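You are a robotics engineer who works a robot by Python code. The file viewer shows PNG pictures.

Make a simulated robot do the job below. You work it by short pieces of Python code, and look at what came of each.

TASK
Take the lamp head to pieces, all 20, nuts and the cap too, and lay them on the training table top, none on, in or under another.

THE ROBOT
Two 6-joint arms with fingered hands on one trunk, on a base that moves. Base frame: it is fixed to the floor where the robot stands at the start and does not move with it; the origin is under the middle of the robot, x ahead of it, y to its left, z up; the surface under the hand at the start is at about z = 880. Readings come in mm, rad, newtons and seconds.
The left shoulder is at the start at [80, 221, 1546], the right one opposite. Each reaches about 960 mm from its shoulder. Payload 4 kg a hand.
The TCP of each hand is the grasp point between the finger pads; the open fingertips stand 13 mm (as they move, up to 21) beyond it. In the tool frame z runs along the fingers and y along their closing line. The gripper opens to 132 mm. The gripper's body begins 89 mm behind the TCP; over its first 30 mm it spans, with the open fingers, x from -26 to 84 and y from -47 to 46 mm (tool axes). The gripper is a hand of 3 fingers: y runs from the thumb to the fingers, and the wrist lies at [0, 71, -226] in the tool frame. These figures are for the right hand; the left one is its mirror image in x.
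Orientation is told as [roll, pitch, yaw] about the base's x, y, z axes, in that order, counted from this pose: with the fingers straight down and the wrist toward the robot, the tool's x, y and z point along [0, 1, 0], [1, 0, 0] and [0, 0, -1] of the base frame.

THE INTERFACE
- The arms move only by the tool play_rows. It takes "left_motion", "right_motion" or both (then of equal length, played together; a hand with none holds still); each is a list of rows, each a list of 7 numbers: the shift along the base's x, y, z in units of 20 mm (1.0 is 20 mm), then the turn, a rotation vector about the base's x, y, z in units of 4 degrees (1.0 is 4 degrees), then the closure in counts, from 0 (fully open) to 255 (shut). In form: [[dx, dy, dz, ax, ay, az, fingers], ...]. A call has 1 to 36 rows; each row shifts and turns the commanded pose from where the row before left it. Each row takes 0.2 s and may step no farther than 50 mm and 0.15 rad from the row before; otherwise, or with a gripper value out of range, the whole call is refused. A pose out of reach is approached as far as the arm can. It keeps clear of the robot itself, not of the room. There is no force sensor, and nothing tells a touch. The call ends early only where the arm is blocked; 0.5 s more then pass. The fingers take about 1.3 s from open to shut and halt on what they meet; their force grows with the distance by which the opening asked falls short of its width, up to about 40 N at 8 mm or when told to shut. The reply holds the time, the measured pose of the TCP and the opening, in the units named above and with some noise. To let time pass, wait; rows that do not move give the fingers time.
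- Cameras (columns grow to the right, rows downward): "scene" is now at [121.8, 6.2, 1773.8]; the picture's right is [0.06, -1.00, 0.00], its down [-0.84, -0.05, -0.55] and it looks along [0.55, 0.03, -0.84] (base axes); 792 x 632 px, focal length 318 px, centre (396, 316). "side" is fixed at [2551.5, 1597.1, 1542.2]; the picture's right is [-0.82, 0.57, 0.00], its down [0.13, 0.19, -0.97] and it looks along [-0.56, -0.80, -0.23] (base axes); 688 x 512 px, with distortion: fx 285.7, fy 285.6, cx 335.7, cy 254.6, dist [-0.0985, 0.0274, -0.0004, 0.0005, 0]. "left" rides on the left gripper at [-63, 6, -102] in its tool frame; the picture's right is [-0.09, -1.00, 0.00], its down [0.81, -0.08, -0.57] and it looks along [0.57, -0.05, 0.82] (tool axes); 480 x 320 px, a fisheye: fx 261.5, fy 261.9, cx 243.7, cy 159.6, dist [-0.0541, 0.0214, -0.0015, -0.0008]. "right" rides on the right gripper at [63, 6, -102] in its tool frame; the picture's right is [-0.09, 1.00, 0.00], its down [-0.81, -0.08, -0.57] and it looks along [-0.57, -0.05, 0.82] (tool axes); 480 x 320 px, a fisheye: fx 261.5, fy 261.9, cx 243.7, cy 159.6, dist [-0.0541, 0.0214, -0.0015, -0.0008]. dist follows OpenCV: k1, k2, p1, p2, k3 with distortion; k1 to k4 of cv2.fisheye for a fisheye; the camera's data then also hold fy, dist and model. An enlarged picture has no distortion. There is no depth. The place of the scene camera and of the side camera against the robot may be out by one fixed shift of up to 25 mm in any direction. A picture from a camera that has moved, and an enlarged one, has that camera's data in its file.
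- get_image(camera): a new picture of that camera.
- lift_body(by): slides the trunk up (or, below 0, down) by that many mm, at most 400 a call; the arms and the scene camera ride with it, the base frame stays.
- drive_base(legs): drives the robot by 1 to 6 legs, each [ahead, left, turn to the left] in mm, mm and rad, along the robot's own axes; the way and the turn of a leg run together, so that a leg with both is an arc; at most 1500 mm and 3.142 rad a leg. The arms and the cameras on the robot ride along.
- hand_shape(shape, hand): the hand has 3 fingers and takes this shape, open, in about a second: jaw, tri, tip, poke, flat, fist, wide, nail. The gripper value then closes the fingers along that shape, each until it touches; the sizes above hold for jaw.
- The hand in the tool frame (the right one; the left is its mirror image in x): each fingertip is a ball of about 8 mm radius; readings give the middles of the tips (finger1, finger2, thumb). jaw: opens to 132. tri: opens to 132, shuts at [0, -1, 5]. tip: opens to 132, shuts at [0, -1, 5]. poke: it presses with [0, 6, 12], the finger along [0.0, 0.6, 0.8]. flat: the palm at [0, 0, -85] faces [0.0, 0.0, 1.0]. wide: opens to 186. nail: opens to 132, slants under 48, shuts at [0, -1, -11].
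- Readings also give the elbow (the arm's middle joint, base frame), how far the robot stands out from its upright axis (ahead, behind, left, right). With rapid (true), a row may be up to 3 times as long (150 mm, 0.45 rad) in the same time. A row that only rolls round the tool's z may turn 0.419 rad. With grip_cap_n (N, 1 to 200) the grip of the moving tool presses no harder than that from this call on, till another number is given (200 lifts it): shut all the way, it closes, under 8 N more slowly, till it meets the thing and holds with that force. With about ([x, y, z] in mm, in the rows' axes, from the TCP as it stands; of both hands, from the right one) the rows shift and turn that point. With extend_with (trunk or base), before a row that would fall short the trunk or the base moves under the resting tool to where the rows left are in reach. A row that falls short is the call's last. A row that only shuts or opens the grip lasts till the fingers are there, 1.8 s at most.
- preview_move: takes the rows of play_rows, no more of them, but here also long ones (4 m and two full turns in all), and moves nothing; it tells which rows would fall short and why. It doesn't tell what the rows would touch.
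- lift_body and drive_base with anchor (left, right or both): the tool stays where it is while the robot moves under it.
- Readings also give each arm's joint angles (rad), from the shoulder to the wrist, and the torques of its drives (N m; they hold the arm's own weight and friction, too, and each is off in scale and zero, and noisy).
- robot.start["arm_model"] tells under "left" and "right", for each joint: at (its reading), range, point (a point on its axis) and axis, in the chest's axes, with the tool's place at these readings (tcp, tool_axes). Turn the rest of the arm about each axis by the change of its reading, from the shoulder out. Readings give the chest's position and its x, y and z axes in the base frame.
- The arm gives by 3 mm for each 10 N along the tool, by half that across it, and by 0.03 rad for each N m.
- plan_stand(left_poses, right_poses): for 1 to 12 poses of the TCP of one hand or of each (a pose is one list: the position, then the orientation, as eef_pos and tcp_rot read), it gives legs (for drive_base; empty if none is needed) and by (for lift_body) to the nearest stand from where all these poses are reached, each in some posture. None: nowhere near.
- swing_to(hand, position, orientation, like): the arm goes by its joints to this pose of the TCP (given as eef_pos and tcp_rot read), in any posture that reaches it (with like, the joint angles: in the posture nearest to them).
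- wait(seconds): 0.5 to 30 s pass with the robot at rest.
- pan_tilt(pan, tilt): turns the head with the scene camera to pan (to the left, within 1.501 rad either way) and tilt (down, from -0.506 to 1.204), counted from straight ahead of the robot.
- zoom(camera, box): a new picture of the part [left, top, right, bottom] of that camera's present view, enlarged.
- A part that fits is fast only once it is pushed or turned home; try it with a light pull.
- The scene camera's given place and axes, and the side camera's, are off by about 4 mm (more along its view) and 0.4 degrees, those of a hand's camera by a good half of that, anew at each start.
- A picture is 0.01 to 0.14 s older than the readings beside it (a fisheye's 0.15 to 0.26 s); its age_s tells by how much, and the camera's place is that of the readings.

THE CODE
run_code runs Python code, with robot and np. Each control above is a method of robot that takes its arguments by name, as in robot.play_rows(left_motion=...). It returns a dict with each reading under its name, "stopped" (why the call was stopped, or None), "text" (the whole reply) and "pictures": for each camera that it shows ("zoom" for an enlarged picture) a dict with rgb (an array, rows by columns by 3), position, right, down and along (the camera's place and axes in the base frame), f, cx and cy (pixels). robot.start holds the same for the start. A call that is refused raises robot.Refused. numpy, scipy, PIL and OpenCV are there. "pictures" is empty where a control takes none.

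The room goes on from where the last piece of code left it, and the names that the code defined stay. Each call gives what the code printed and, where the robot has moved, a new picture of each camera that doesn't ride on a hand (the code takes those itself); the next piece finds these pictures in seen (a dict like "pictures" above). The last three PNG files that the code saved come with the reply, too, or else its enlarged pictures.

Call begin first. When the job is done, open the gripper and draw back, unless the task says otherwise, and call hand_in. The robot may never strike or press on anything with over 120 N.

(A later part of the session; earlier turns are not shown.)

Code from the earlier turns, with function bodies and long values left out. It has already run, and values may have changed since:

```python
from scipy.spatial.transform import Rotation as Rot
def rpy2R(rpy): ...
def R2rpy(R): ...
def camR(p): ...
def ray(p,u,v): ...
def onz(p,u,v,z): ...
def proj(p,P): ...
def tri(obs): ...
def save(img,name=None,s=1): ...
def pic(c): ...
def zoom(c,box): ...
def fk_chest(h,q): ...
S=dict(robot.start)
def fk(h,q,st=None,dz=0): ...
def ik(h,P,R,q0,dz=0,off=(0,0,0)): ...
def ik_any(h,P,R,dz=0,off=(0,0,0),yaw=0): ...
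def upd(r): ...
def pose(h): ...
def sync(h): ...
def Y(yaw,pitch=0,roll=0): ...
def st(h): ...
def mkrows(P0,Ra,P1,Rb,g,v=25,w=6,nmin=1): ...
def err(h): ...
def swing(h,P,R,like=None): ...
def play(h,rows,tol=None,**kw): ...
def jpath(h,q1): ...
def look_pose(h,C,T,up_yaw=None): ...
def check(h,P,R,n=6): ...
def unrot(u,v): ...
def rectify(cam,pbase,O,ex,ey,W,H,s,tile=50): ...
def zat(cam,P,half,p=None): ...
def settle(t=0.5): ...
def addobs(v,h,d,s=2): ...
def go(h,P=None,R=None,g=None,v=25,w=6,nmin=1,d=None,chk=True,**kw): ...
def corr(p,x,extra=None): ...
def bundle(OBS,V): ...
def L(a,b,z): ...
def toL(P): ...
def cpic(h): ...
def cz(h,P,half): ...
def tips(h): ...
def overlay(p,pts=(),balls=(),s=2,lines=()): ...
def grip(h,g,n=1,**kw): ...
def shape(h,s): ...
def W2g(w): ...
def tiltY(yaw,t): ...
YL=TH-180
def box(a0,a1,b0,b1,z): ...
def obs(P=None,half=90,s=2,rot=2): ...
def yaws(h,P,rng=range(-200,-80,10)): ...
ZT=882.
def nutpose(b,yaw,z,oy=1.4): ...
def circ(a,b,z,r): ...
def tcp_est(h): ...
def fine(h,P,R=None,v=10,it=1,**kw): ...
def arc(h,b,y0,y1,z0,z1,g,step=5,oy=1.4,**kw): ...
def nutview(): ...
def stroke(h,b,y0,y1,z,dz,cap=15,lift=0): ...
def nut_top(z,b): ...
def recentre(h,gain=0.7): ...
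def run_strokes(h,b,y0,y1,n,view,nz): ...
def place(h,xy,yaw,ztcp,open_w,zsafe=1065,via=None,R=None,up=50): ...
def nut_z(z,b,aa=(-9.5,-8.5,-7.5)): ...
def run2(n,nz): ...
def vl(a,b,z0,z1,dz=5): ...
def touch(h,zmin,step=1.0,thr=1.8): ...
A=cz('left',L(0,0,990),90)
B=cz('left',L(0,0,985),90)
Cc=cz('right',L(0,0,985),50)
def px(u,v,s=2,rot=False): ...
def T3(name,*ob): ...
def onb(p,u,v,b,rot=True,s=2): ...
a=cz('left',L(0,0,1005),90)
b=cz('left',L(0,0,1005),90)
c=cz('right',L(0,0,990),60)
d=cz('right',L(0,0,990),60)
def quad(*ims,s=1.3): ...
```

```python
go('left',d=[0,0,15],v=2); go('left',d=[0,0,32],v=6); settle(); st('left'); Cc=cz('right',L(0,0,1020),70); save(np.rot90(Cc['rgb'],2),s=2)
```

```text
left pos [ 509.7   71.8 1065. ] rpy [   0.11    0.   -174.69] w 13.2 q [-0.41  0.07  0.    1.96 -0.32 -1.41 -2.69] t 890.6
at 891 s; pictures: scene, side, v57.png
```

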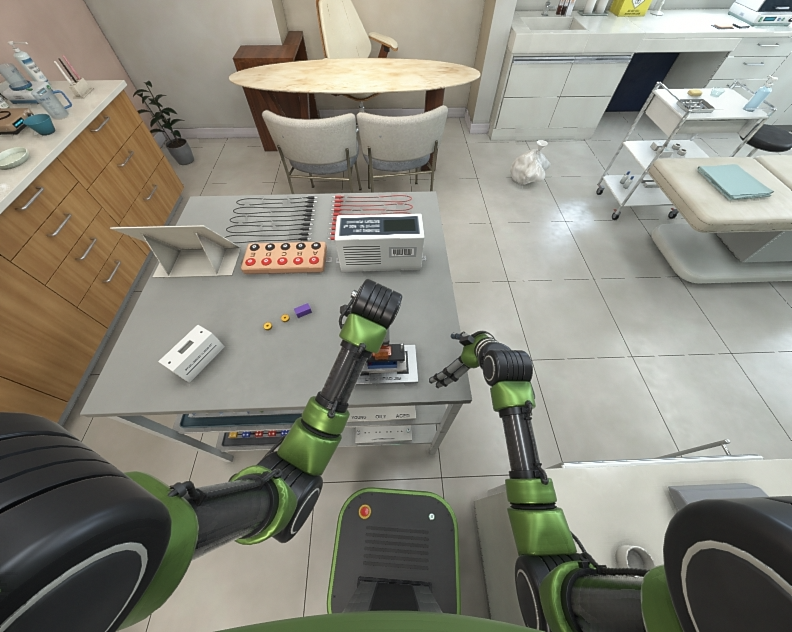

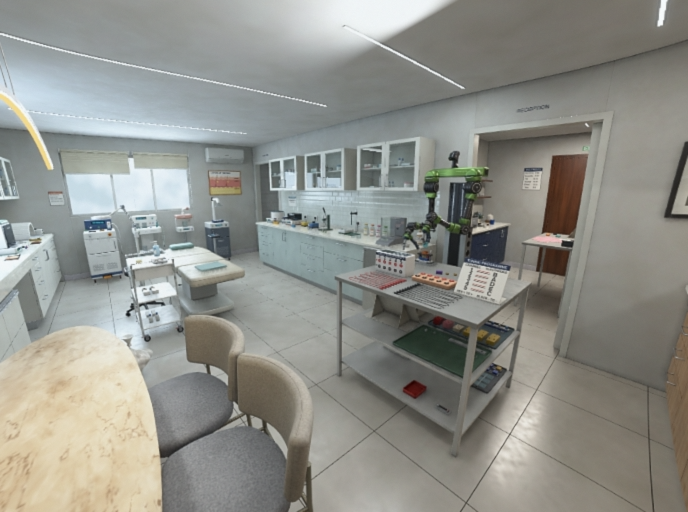

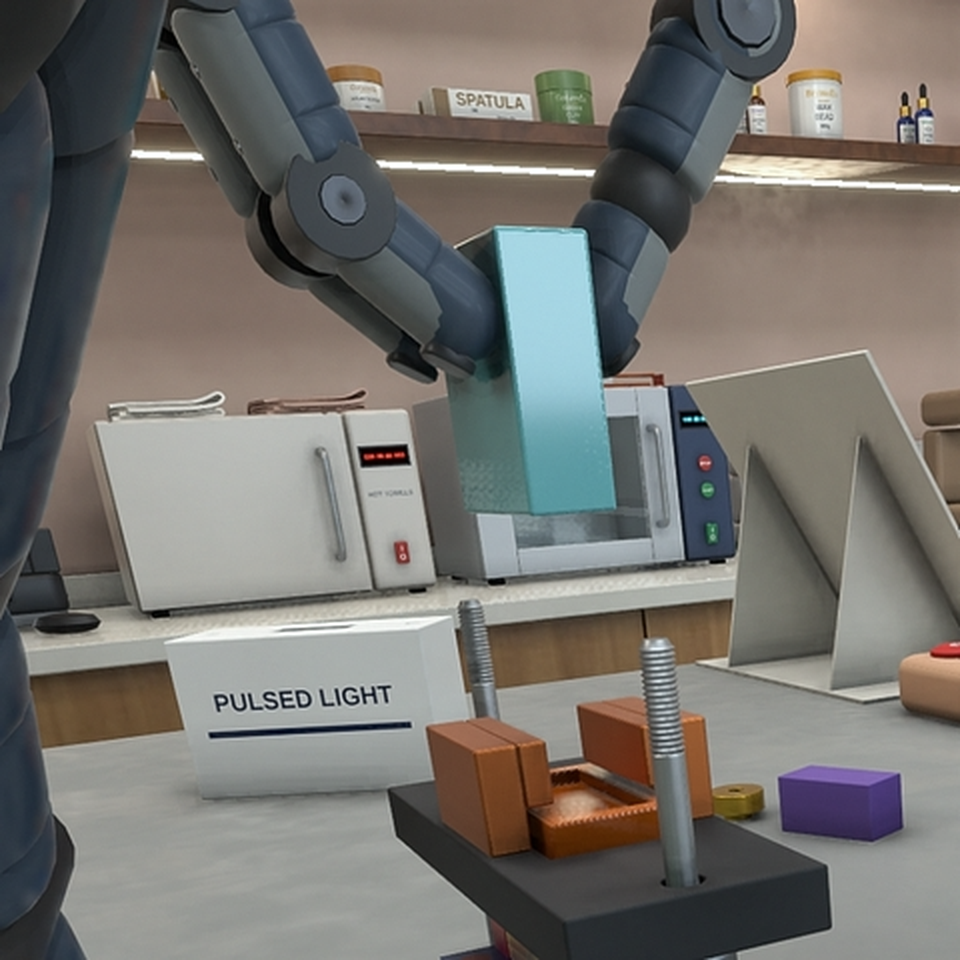

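```python
t=onb(Cc,497,228,-20); b=onb(Cc,532,513,-20); b2=onb(Cc,616,508,-20); print(t,b,b2)
hang=pose('left')[0][2]-min(b[2],b2[2]); print(hang)
go('left',[550,280,1070],Y(-155)); go('left',[575,515,1000],Y(-130)); go('left',[575,515,930],v=12)
fine('left',[575,515,ZT+hang+5],v=3); touch('left',ZT+hang-2)
a=cz('left',pose('left')[0]-[0,0,15],100)
go('left',d=[0,0,0.5]); grip('left',W2g(34)); settle(); go('left',d=[0,0,60],v=8); b=cz('left',[575,515,900],100); quad(a,b)
```

```text
[  -4.31  -20.   1073.67] [  -5.28  -20.   1030.21] [  10.1   -20.   1029.97]
35.03231707219561
[(np.float64(921.0), np.float64(-0.7), np.float64(-0.2), np.float64(-0.4)), (np.float64(920.0), np.float64(-1.7), np.float64(0.3), np.float64(0.3)), (np.float64(919.0), np.float64(-2.0), np.float64(0.4), np.float64(0.0)), (np.float64(918.0), np.float64(-1.1), np.float64(-0.3), np.float64(-0.4)), (np.float64(917.0), np.float64(-0.2), np.float64(-1.1), np.float64(-0.8)), (np.float64(916.0), np.float64(0.6), np.float64(-2.1), np.float64(-2.2))]
at 907 s; pictures: scene, side, v58.png
```

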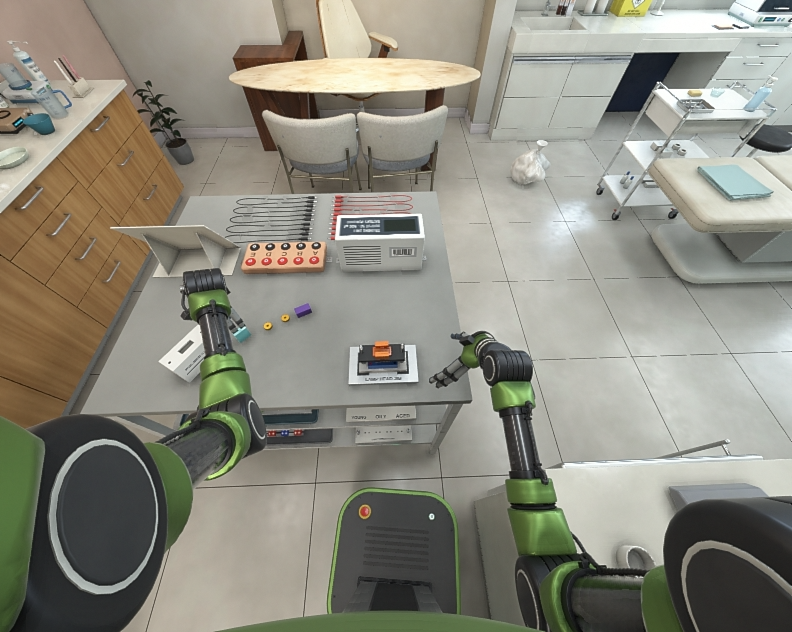

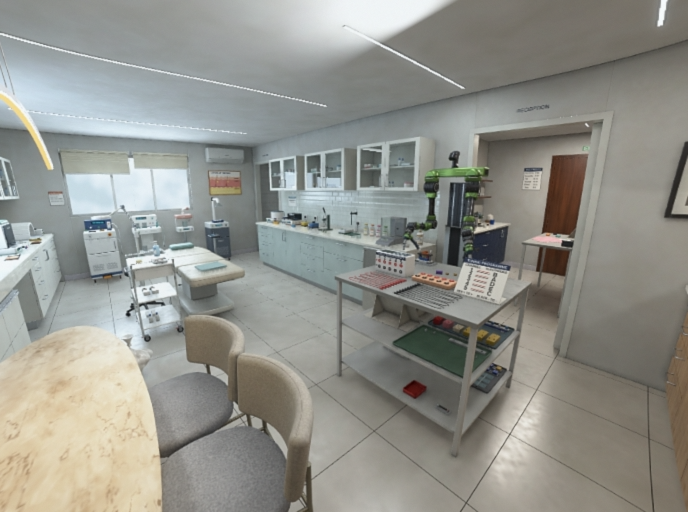

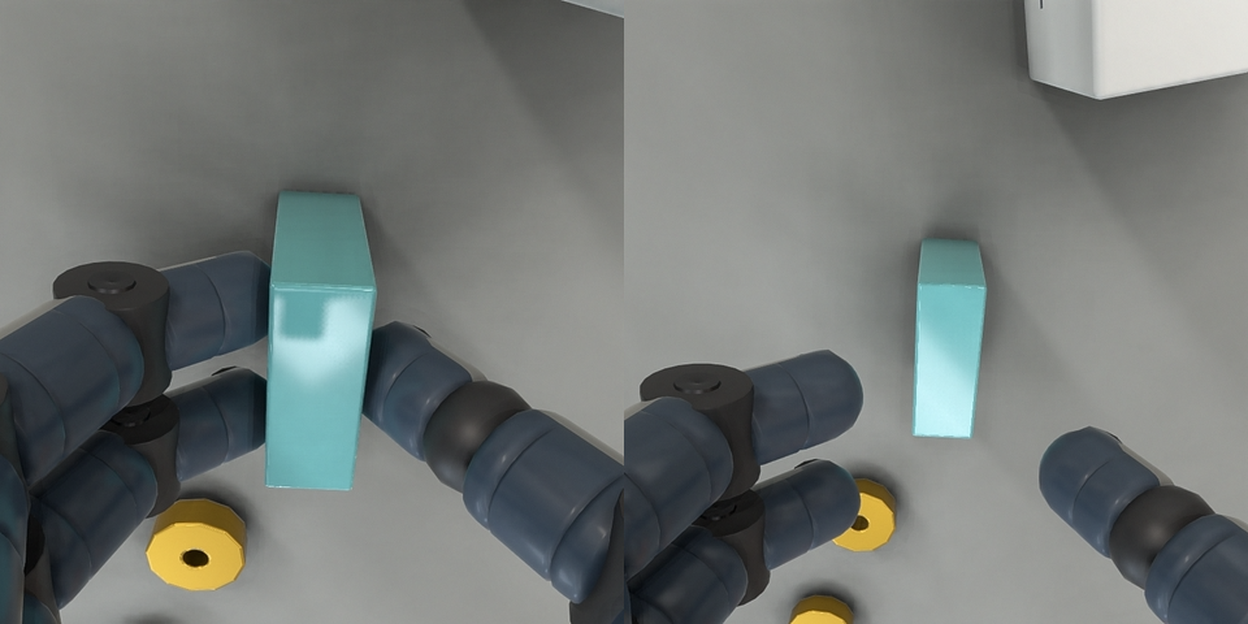

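```python
for xy in [(450,300),(480,300),(520,300),(560,300),(600,260),(630,200),(640,150),(480,400),(520,400)]:
    print(xy,[yaws('left',[*xy,z],range(-195,-20,5)) for z in (895,915,960)])
print([yaws('left',L(0,0,z),range(-195,-20,5)) for z in (930,960,990,1040)])
```

```text
(450, 300) [(-160, -45), (-160, -55), (-160, -65)]
(480, 300) [(-160, -45), (-160, -50), (-160, -65)]
(520, 300) [(-160, -35), (-160, -45), (-160, -60)]
(560, 300) [(-160, -25), (-160, -35), (-160, -55)]
(600, 260) [(-165, -35), (-165, -25), (-165, -50)]
(630, 200) [(-175, -70), (-175, -60), (-170, -25)]
(640, 150) [(-180, -90), (-180, -75), (-175, -45)]
(480, 400) [(-145, -25), (-145, -35), (-145, -45)]
(520, 400) [(-150, -25), (-150, -25), (-145, -45)]
[(-190, -80), (-190, -90), (-190, -95), (-185, -105)]
at 907 s; pictures: none, as the robot has not moved
```

```python
go('left',[560,400,1060],Y(-142)); grip('left',W2g(66)); go('left',[530,250,1060],Y(-158)); go('left',L(0,0,1050),Y(YL))
print(fine('left',L(0,0,1000),Y(YL),it=2))
go('left',L(0,0,971.3),v=6); settle(); print(recentre('left',0.6))
a=cz('left',L(0,0,975),110)
grip('left',255,grip_cap_n=18); print(S['left_width'],S['left_fingertips'],err('left'))
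T0=np.array(S['left_joint torques'])
b=cz('left',L(0,0,975),110); c=cz('right',L(0,0,960),70)
go('left',d=[0,0,8],v=1.5); settle(); print(err('left'),np.array(S['left_joint torques'])-T0); d=cz('right',L(0,0,960),70)
quad(a,b,c,d)
```

```text
[ 1.3   0.98 -0.37]
[-1.9   0.58  0.48]
44.2 [[-11.6, 30.0, 5.5], [11.8, 30.4, 5.5], [0.3, -30.1, 2.3]] (array([-0.18, -1.09, -1.8 ]), array([-0.06,  0.05, -0.01]))
(array([-1.28, -0.19, -0.  ]), array([-0.06,  0.05, -0.01])) [-0.04  1.09 -0.32  0.06 -0.04  0.06  0.02]
at 925 s; pictures: scene, side, v59.png
```

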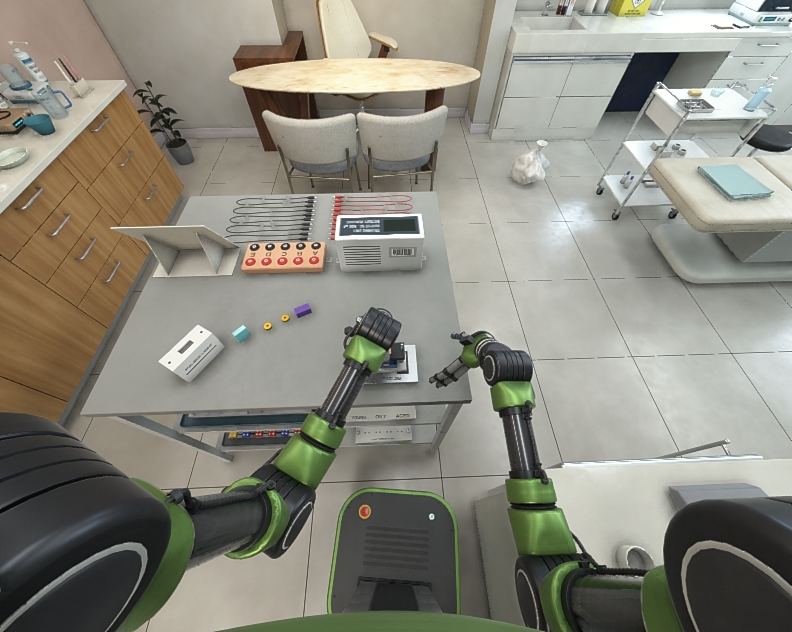

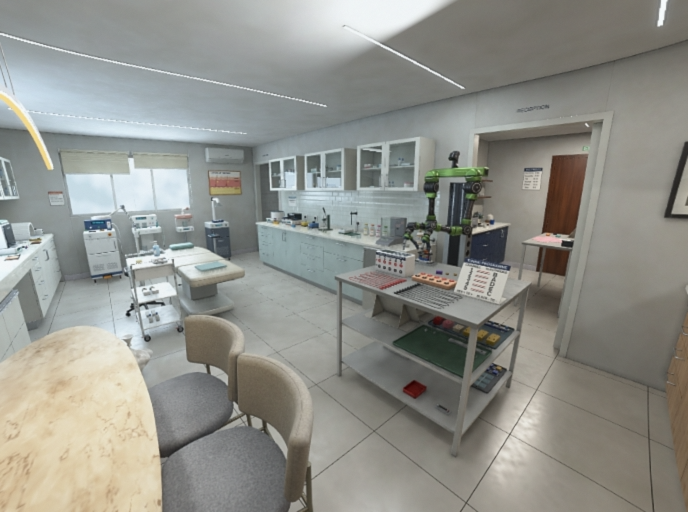

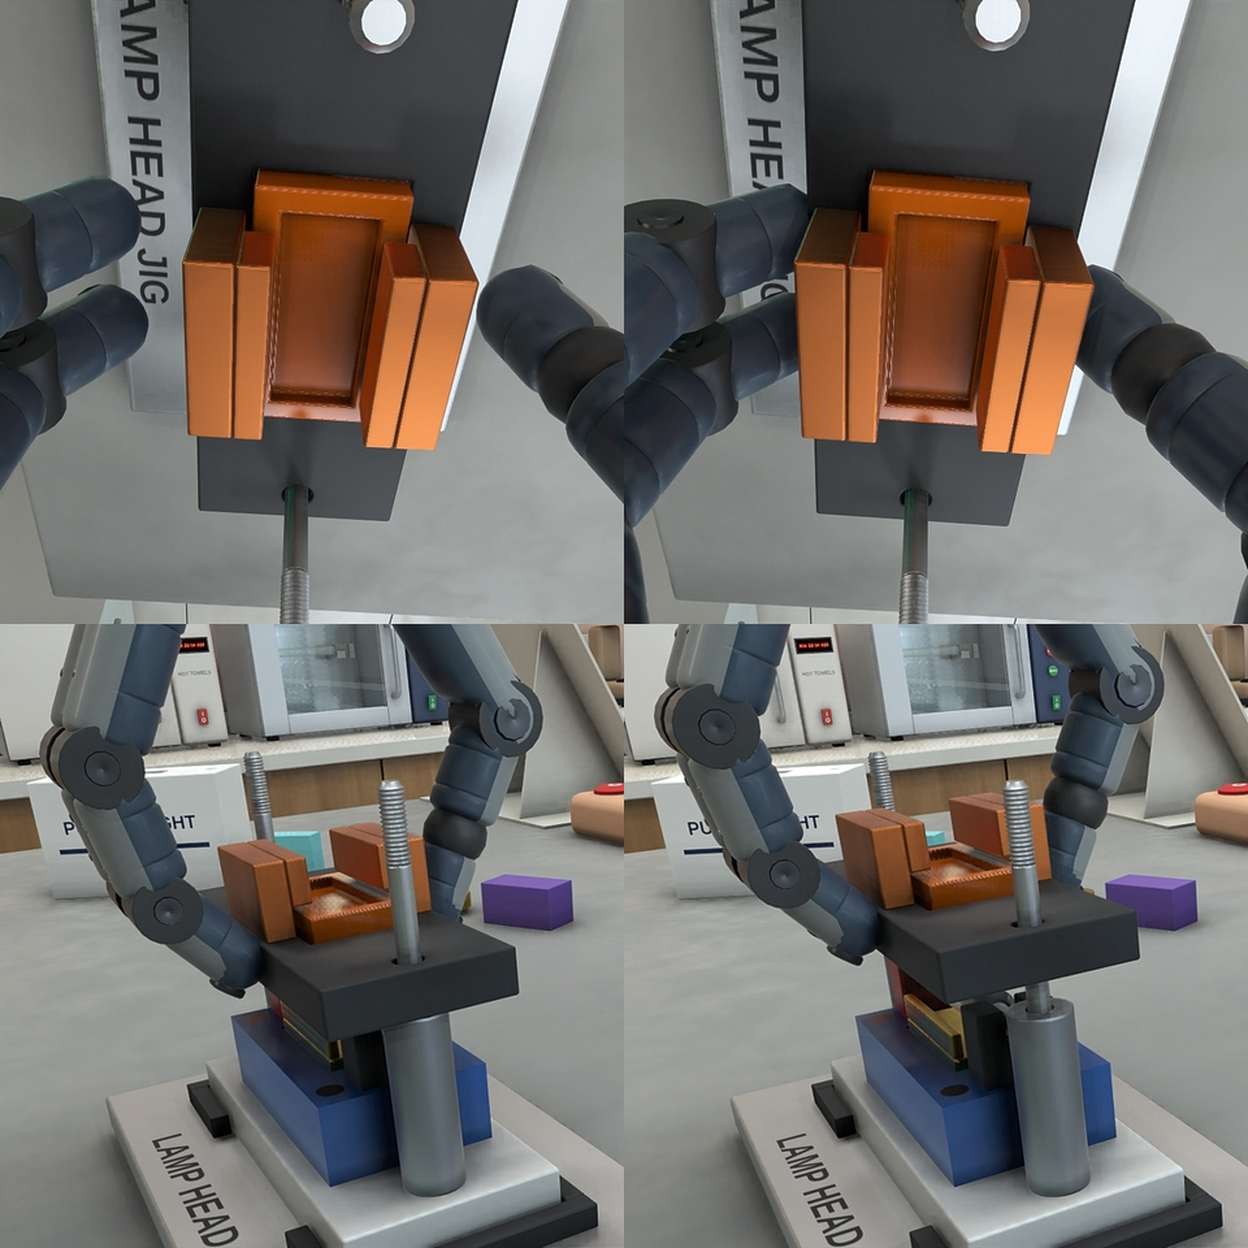

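```python
go('left',d=[0.8,0.1,0]); ims=[]
for i in range(4):
    go('left',d=[0,0,13],v=2); dT=np.array(S['left_joint torques'])-T0; print(err('left')[0],S['left_width'],dT)
    ims.append(cz('right',L(0,0,975),80))
    if dT[1]>3.5: break
quad(*ims)
```

```text
[ 0.72 -0.29 -1.4 ] 44.0 [-0.59  1.81 -0.04  0.41 -0.08  0.04  0.06]
[-0.08  0.91 -0.6 ] 44.0 [-0.39  1.55 -0.38 -0.4   0.   -0.06 -0.05]
[ 0.62  1.41 -1.3 ] 43.8 [ 0.32  2.04 -0.51 -0.44 -0.03  0.03 -0.06]
[-0.98  1.71  0.7 ] 43.0 [-0.82  2.23 -0.44 -0.18 -0.05 -0.08  0.01]
at 932 s; pictures: scene, side, v60.png
```

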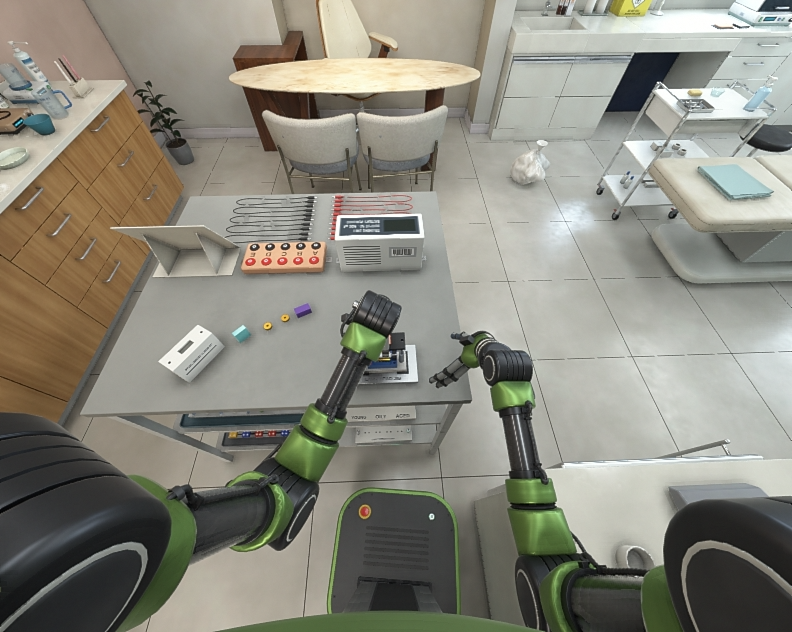

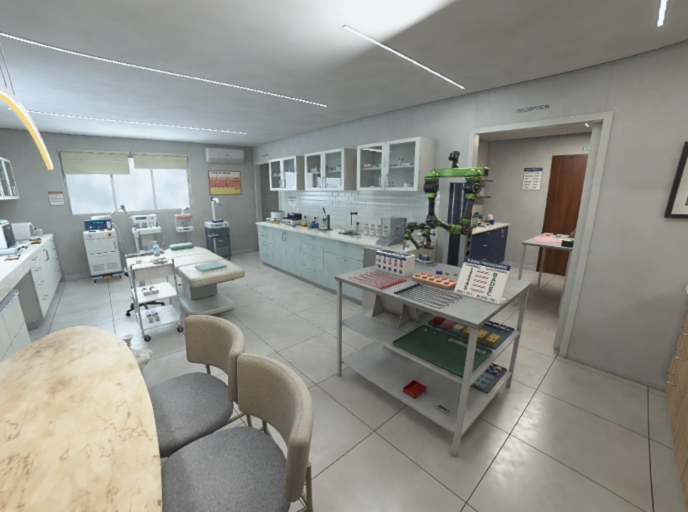

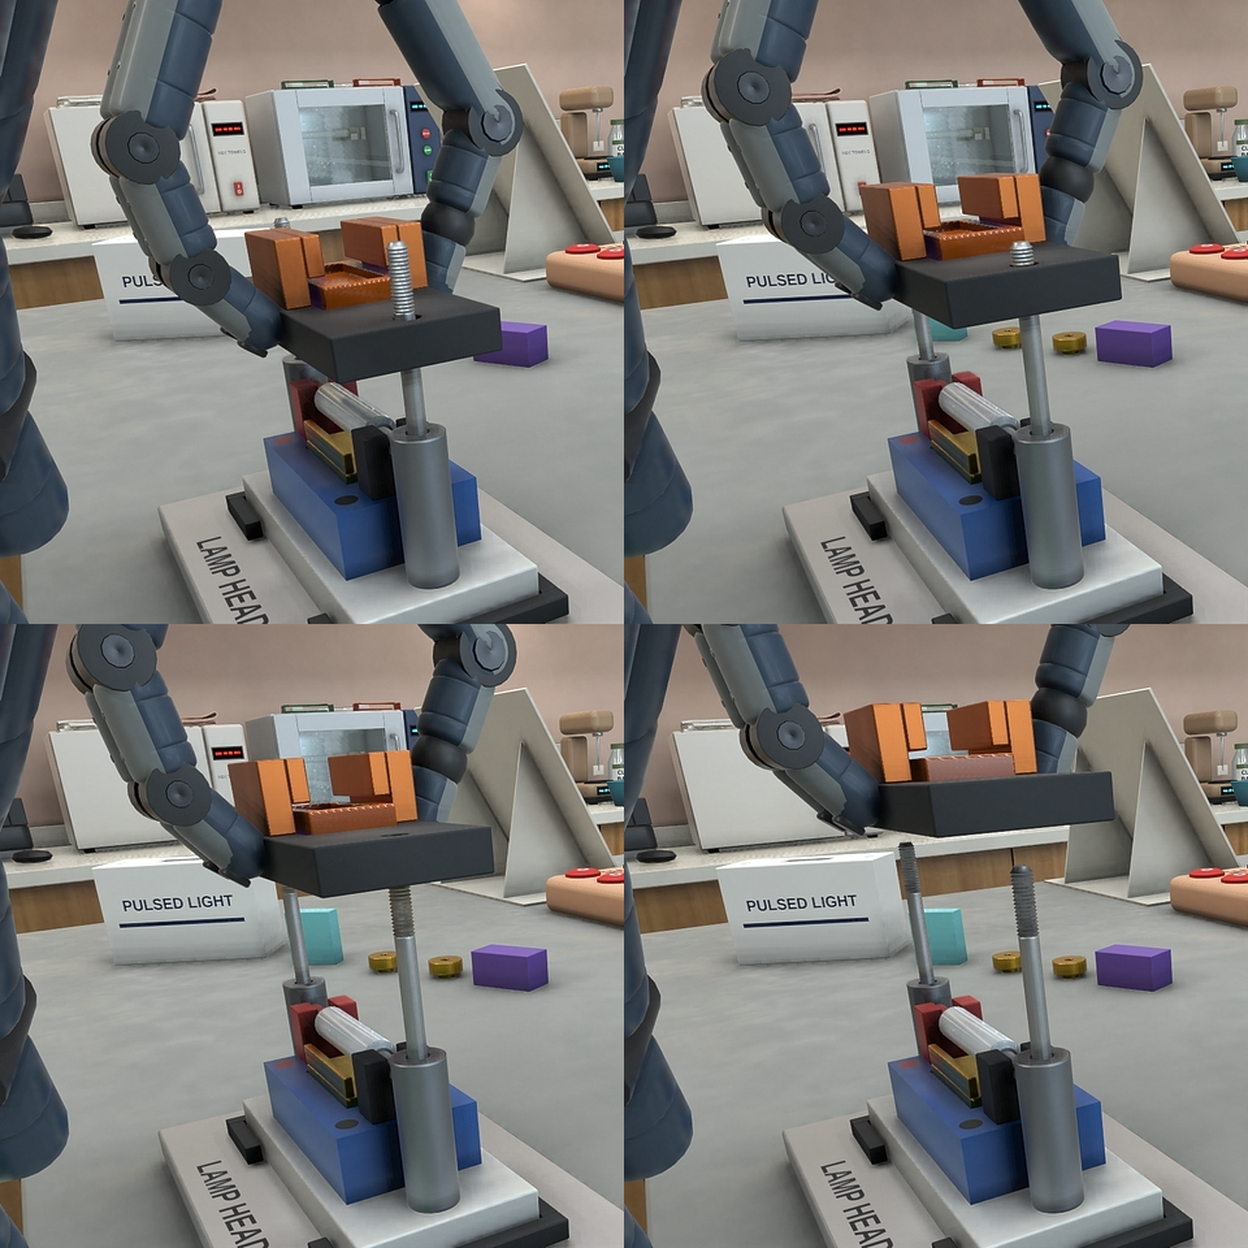

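```python
go('left',d=[0,0,15],v=5); go('left',[485,250,1045],Y(-158),v=15,w=3); print(S['left_width'])
go('left',[455,410,930],Y(-140),v=15,w=3); print(S['left_width'])
fine('left',[455,410,902],v=7); touch('left',894); print(S['left_width'])
a=cz('left',pose('left')[0],120)
grip('left',W2g(66)); settle(); go('left',d=[0,0,60],v=8); settle(); A=cz('left',[455,410,900],100); quad(a,A)
```

```text
43.2
43.2
[(np.float64(901.0), np.float64(-0.9), np.float64(-0.1), np.float64(0.2)), (np.float64(900.0), np.float64(-0.4), np.float64(0.2), np.float64(0.4)), (np.float64(899.0), np.float64(0.6), np.float64(-0.7), np.float64(0.0)), (np.float64(898.0), np.float64(-0.3), np.float64(-0.4), np.float64(-0.3)), (np.float64(897.0), np.float64(-0.5), np.float64(0.6), np.float64(-0.3)), (np.float64(896.0), np.float64(0.4), np.float64(-0.7), np.float64(-0.3)), (np.float64(895.0), np.float64(0.2), np.float64(0.4), np.float64(0.0)), (np.float64(894.0), np.float64(1.2), np.float64(0.0), np.float64(0.5))]
43.2
at 951 s; pictures: scene, side, v61.png
```

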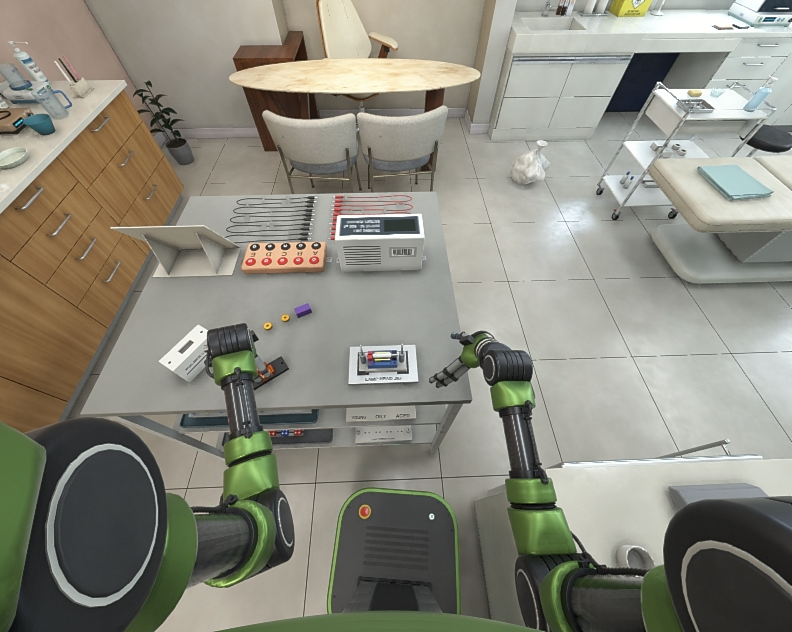

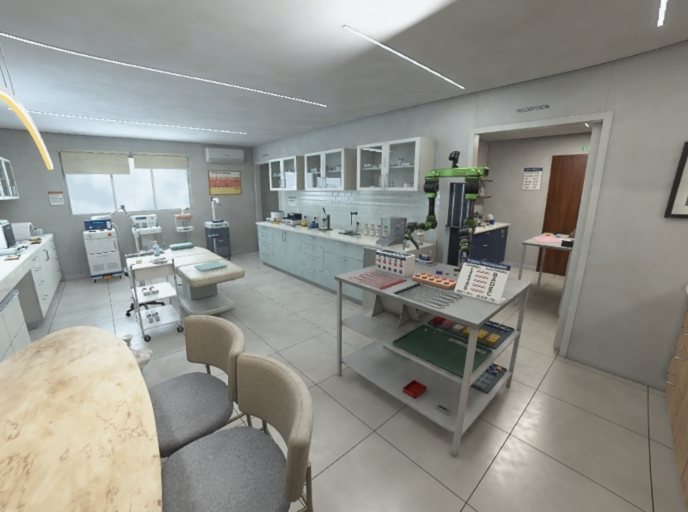

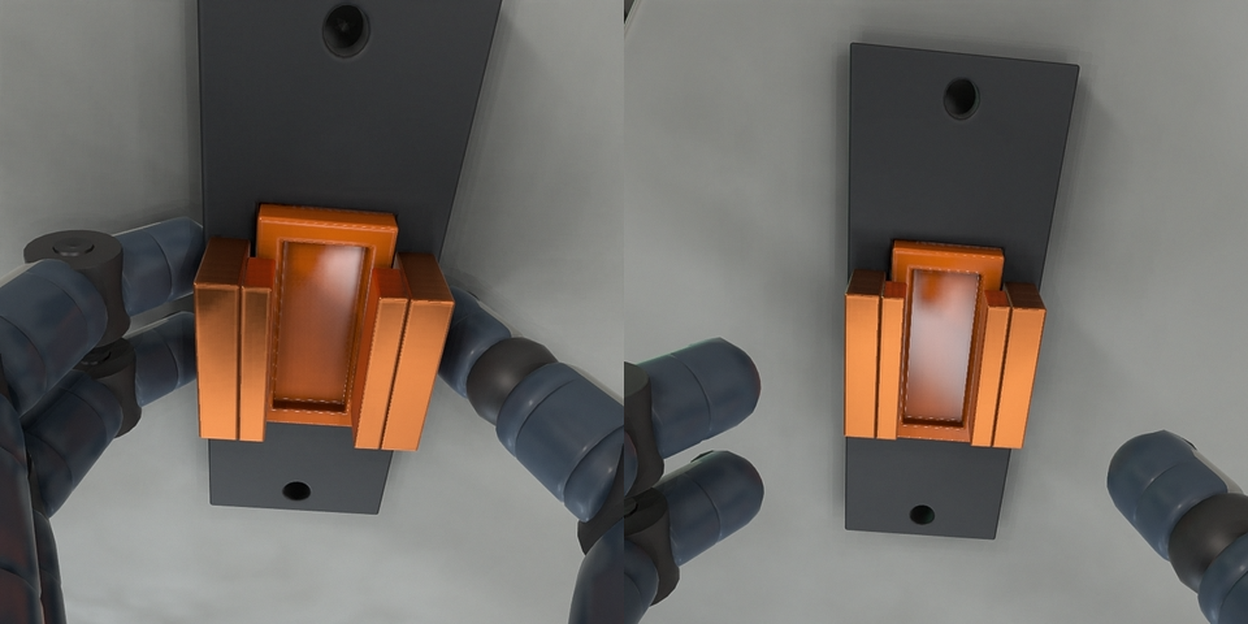

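```python
def pa(u,v,ox=624,oy=0,s=1.3): return ((u-ox+.5)/s-.5,(v-oy+.5)/s-.5)
pc=np.array([onz(A,*pa(*q),893) for q in [(851,43),(1079,65),(846,529),(996,539)]]); print(pc,pc.mean(0))
ax=(pc[2]+pc[3]-pc[0]-pc[1]); print(np.linalg.norm(ax)/2,np.degrees(np.arctan2(ax[1],ax[0])))
cu=np.array([onz(A,*pa(*q),913.2) for q in [(845,295),(845,436),(905,297),(897,438),(987,307),(971,445),(1045,309),(1022,447)]]); print(cu,cu[:4].mean(0),cu[4:].mean(0))
PY=np.degrees(np.arctan2(ax[1],ax[0]))
go('left',[455,410,945],Y(-90)); go('left',[455,410,940],Y(PY)); settle(); st('left')
B=cz('left',[455,410,905],90); save(overlay(B,pts=list(pc)+list(cu)))
```

```text
[[396.09 442.97 893.  ]
 [432.33 473.71 893.  ]
 [477.14 347.19 893.  ]
 [513.65 377.98 893.  ]] [454.8  410.46 893.  ]
125.54344518310452 -49.705171308941004
[[426.41 409.1  913.2 ]
 [449.42 382.3  913.2 ]
 [436.07 418.1  913.2 ]
 [459.06 391.11 913.2 ]
 [450.53 429.36 913.2 ]
 [473.72 402.87 913.2 ]
 [460.01 438.17 913.2 ]
 [483.31 411.61 913.2 ]] [442.74 400.15 913.2 ] [466.89 420.5  913.2 ]
left pos [455.  409.4 939.7] rpy [  0.17   0.   -49.68] w 66.2 q [ 0.31  0.16  0.    1.49 -0.67 -1.87 -1.31] t 955.3
at 955 s; pictures: scene, side, v62.png
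```

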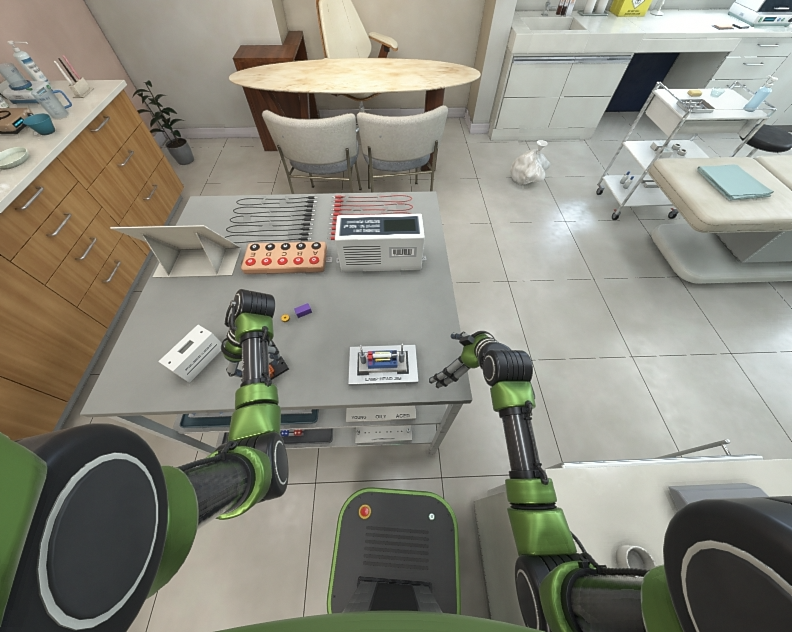

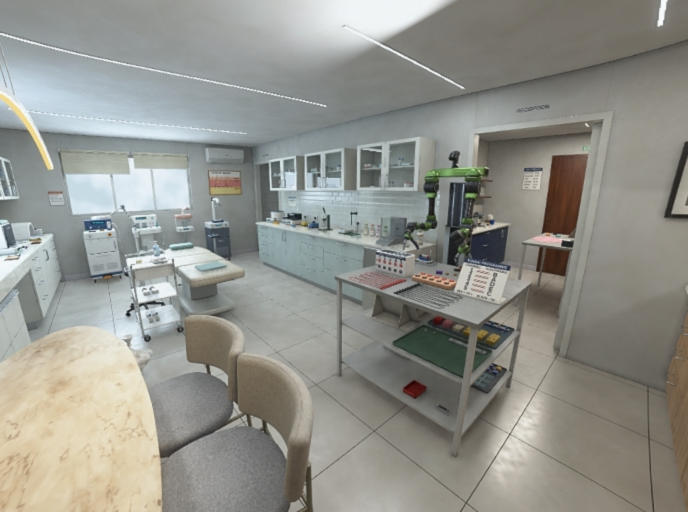

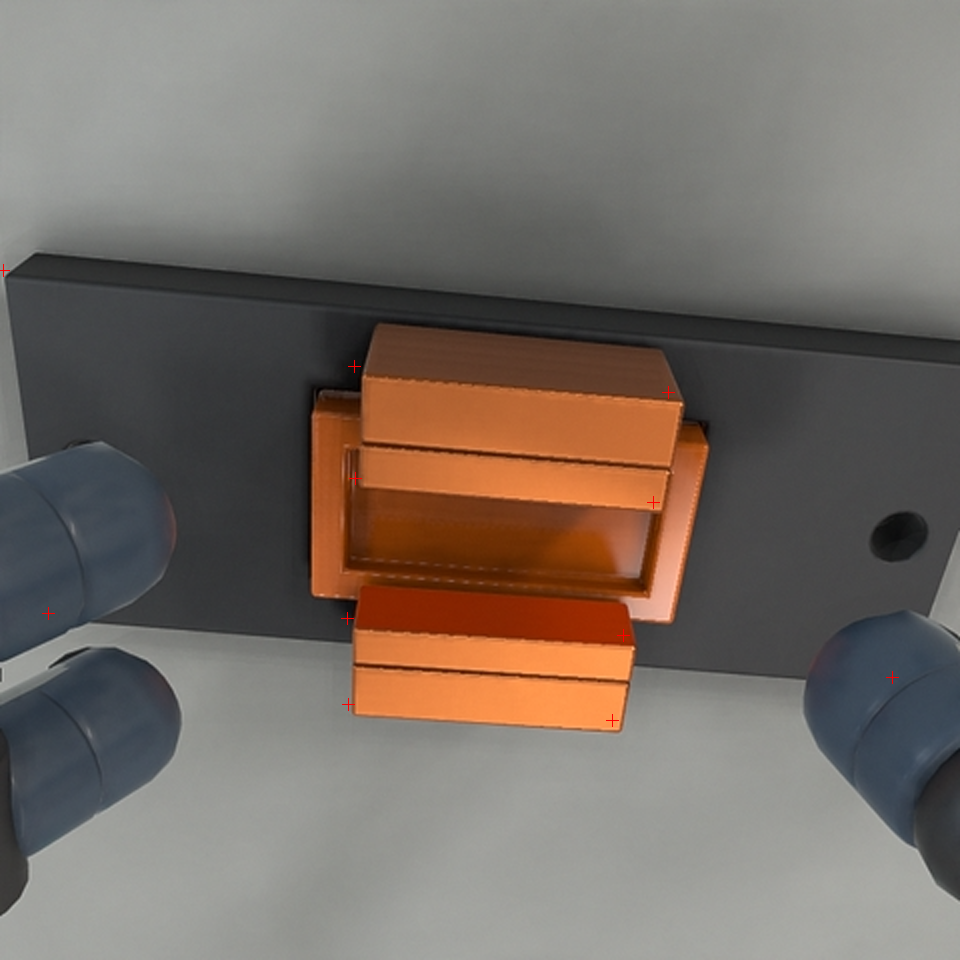

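```python
pA=[(845,295),(845,436),(905,297),(897,438),(987,307),(971,445),(1045,309),(1022,447)]
pB=[(683,401),(363,375),(664,512),(359,487),(635,648),(355,628),(622,732),(353,714)]
res=[tri([(A,*pa(*a)),(B,*px(*b))]) for a,b in zip(pA,pB)]; cu=np.array([r[0] for r in res]); print([r[1] for r in res]); CU1=cu[:4].mean(0); CU2=cu[4:].mean(0); print(CU1,CU2)
def TR(yaw,tx=0,ty=0):
    "yaw, then turns about the tool's x and y"
    return Y(yaw)@Rot.from_euler('XY',np.radians([tx,ty])).as_matrix()
Rg=TR(PY,-4); print('thumb,finger z',Rg@[0,-25,3.5],Rg@[0,23,5])
Rp=TR(-90,0,35); print(Rp[:,2], check('left',[690,270,905],Rp))
```

```text
[[0.25, 0.25], [0.01, 0.01], [0.05, 0.05], [0.22, 0.22], [0.02, 0.02], [0.12, 0.12], [0.13, 0.13], [0.27, 0.27]]
[442.21 400.97 915.55] [465.86 421.12 916.24]
thumb,finger z [-15.97  18.84  -5.24] [ 15.06 -17.77  -3.38]
[ 0.57  0.   -0.82] (True, array([-0.04,  0.34,  0.  ,  1.01, -0.9 , -1.  , -0.92]))
at 955 s; pictures: none, as the robot has not moved
```

```python
cuB=np.array([onz(B,*px(*b),913) for b in pB]); CU1=cuB[:4].mean(0); CU2=cuB[4:].mean(0); print(CU1,CU2)
grip('left',W2g(44))
def cupose(C,z): return np.r_[C[:2],z]-Y(PY)[:,1]*0.8
print(fine('left',cupose(CU1,930),Rg,it=2))
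go('left',cupose(CU1,913.5),v=4); settle(); print(recentre('left',0.6))
a=cz('left',CU1,90)
grip('left',255,grip_cap_n=12); print(S['left_width'],S['left_fingertips'],err('left'))
b=cz('left',CU1,90); quad(a,b)
```

```text
[442.75 401.77 913.  ] [467.33 422.67 913.  ]
[-0.51  0.44 -0.03]
[-1.73  0.07 -0.09]
29.8 [[-12.0, 24.1, 6.5], [12.7, 21.8, 4.6], [0.5, -22.5, 4.0]] (array([ 0.66,  1.82, -0.6 ]), array([ 0.2 ,  0.1 , -0.08]))
at 963 s; pictures: scene, side, v63.png
```

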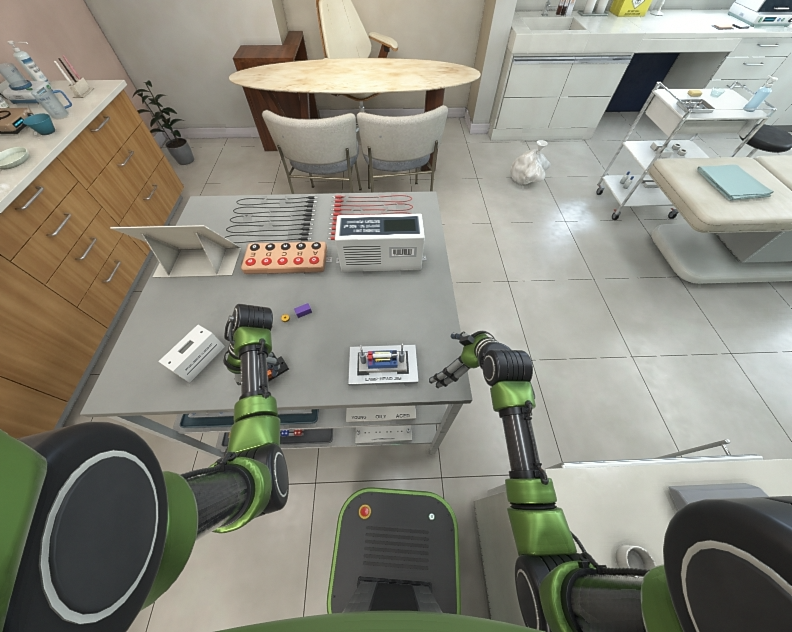

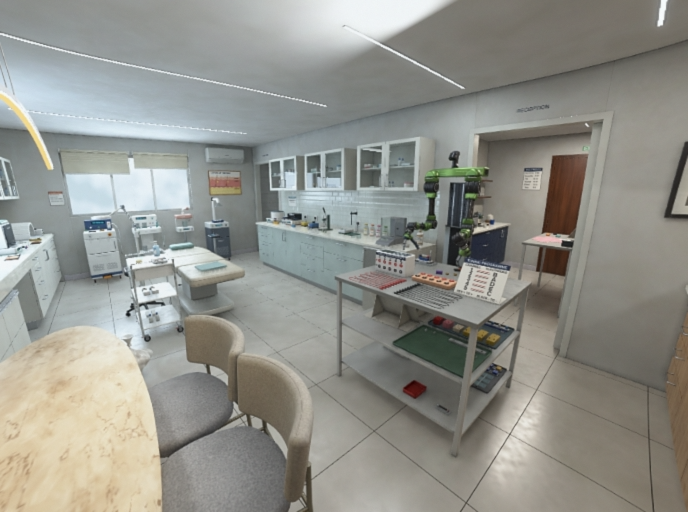

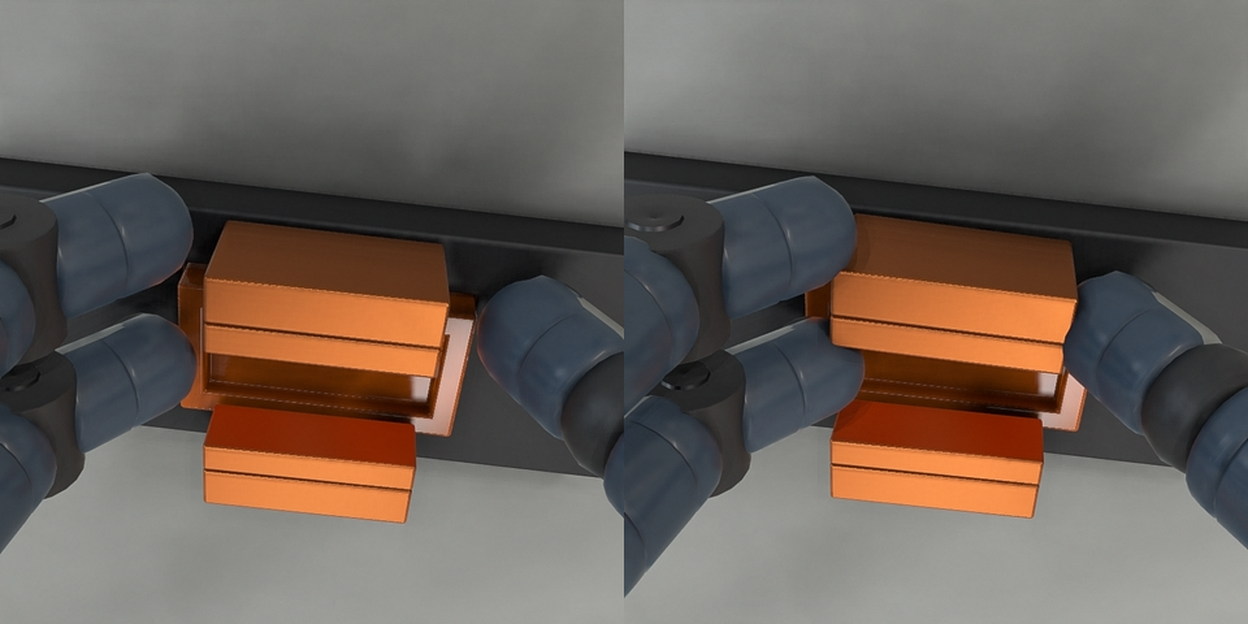

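```python
go('left',d=[0,0,5],v=1.2); settle(); a=cz('left',CU1,90); print(S['left_width'],err('left'))
go('left',d=[0,0,10],v=2); settle(); b=cz('left',CU1,90); print(S['left_width'],err('left'))
c=cz('right',CU1,27); quad(a,b,c)
```

```text
28.6 (array([ 1.36,  2.22, -0.6 ]), array([ 0.2 ,  0.1 , -0.08]))
28.6 (array([ 0.26,  1.52, -0.4 ]), array([ 0.2 ,  0.1 , -0.08]))
at 966 s; pictures: scene, side, v64.png
```

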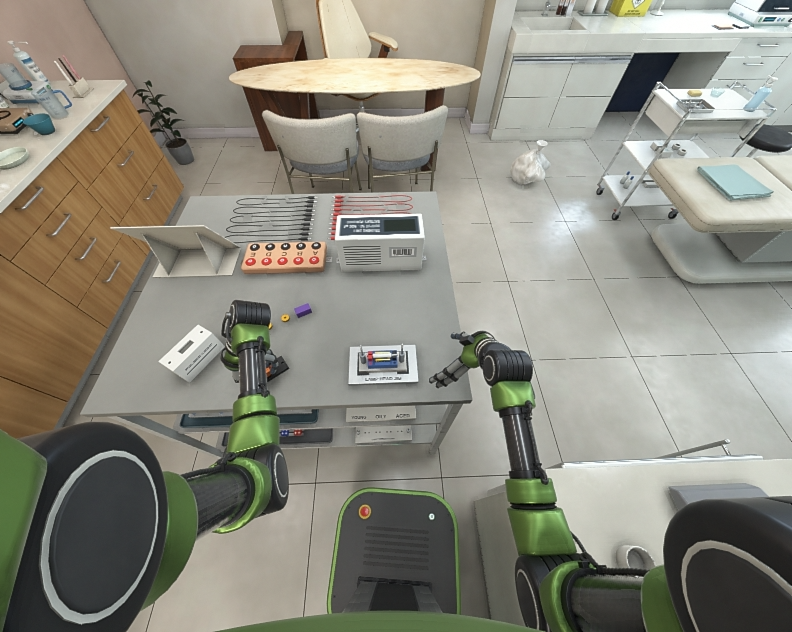

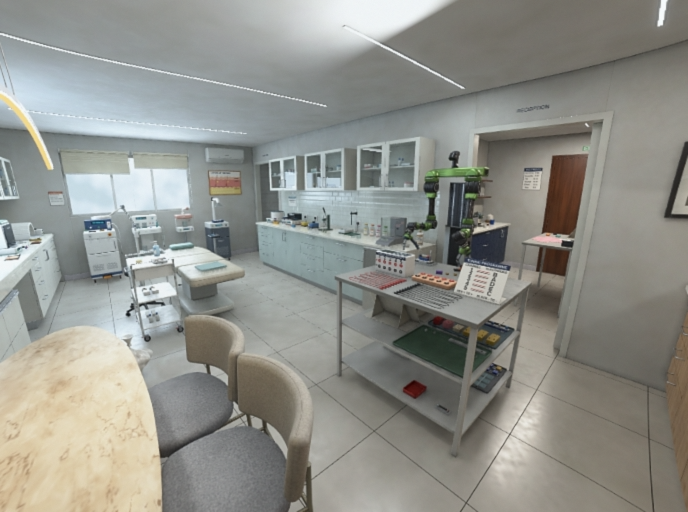

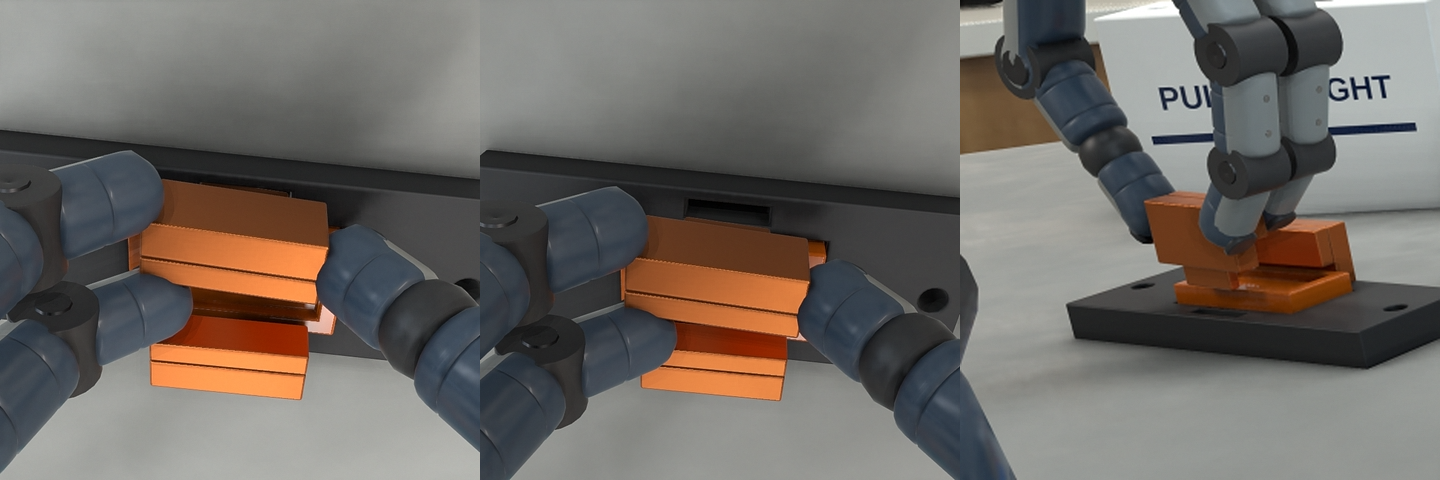

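```python
go('left',d=[0,0,15],v=5); go('left',[520,350,970],TR(-75,-4),v=15,w=4); Rp=TR(-90,-4,40); go('left',[690,270,950],Rp,v=15,w=4); print(S['left_width']); st('left')
fine('left',[690,270,915],v=7); a=cz('left',pose('left')[0],90); touch('left',903); print(S['left_width'])
b=cz('left',pose('left')[0],90); quad(a,b)
```

```text
27.6
left pos [691.9 270.7 951.6] rpy [ 39.99  -4.18 -90.18] w 27.6 q [-0.02  0.24  0.    1.27 -0.79 -1.02 -1.01] t 973.2
[(np.float64(914.0), np.float64(0.3), np.float64(0.2), np.float64(-0.2)), (np.float64(913.0), np.float64(-0.1), np.float64(-1.1), np.float64(0.2)), (np.float64(912.0), np.float64(-0.1), np.float64(0.4), np.float64(-0.3)), (np.float64(911.0), np.float64(-0.2), np.float64(0.6), np.float64(-0.3)), (np.float64(910.0), np.float64(0.9), np.float64(0.5), np.float64(-0.0)), (np.float64(909.0), np.float64(0.0), np.float64(0.1), np.float64(0.1)), (np.float64(908.0), np.float64(1.6), np.float64(0.0), np.float64(-0.1)), (np.float64(907.0), np.float64(1.0), np.float64(0.5), np.float64(-0.4)), (np.float64(906.0), np.float64(0.3), np.float64(-0.0), np.float64(-0.1)), (np.float64(905.0), np.float64(1.3), np.float64(-0.6), np.float64(0.2)), (np.float64(904.0), np.float64(1.2), np.float64(-1.0), np.float64(-0.1)), (np.float64(903.0), np.float64(1.9), np.float64(-0.8), np.float64(-0.5))]
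27.6
at 982 s; pictures: scene, side, v65.png
```

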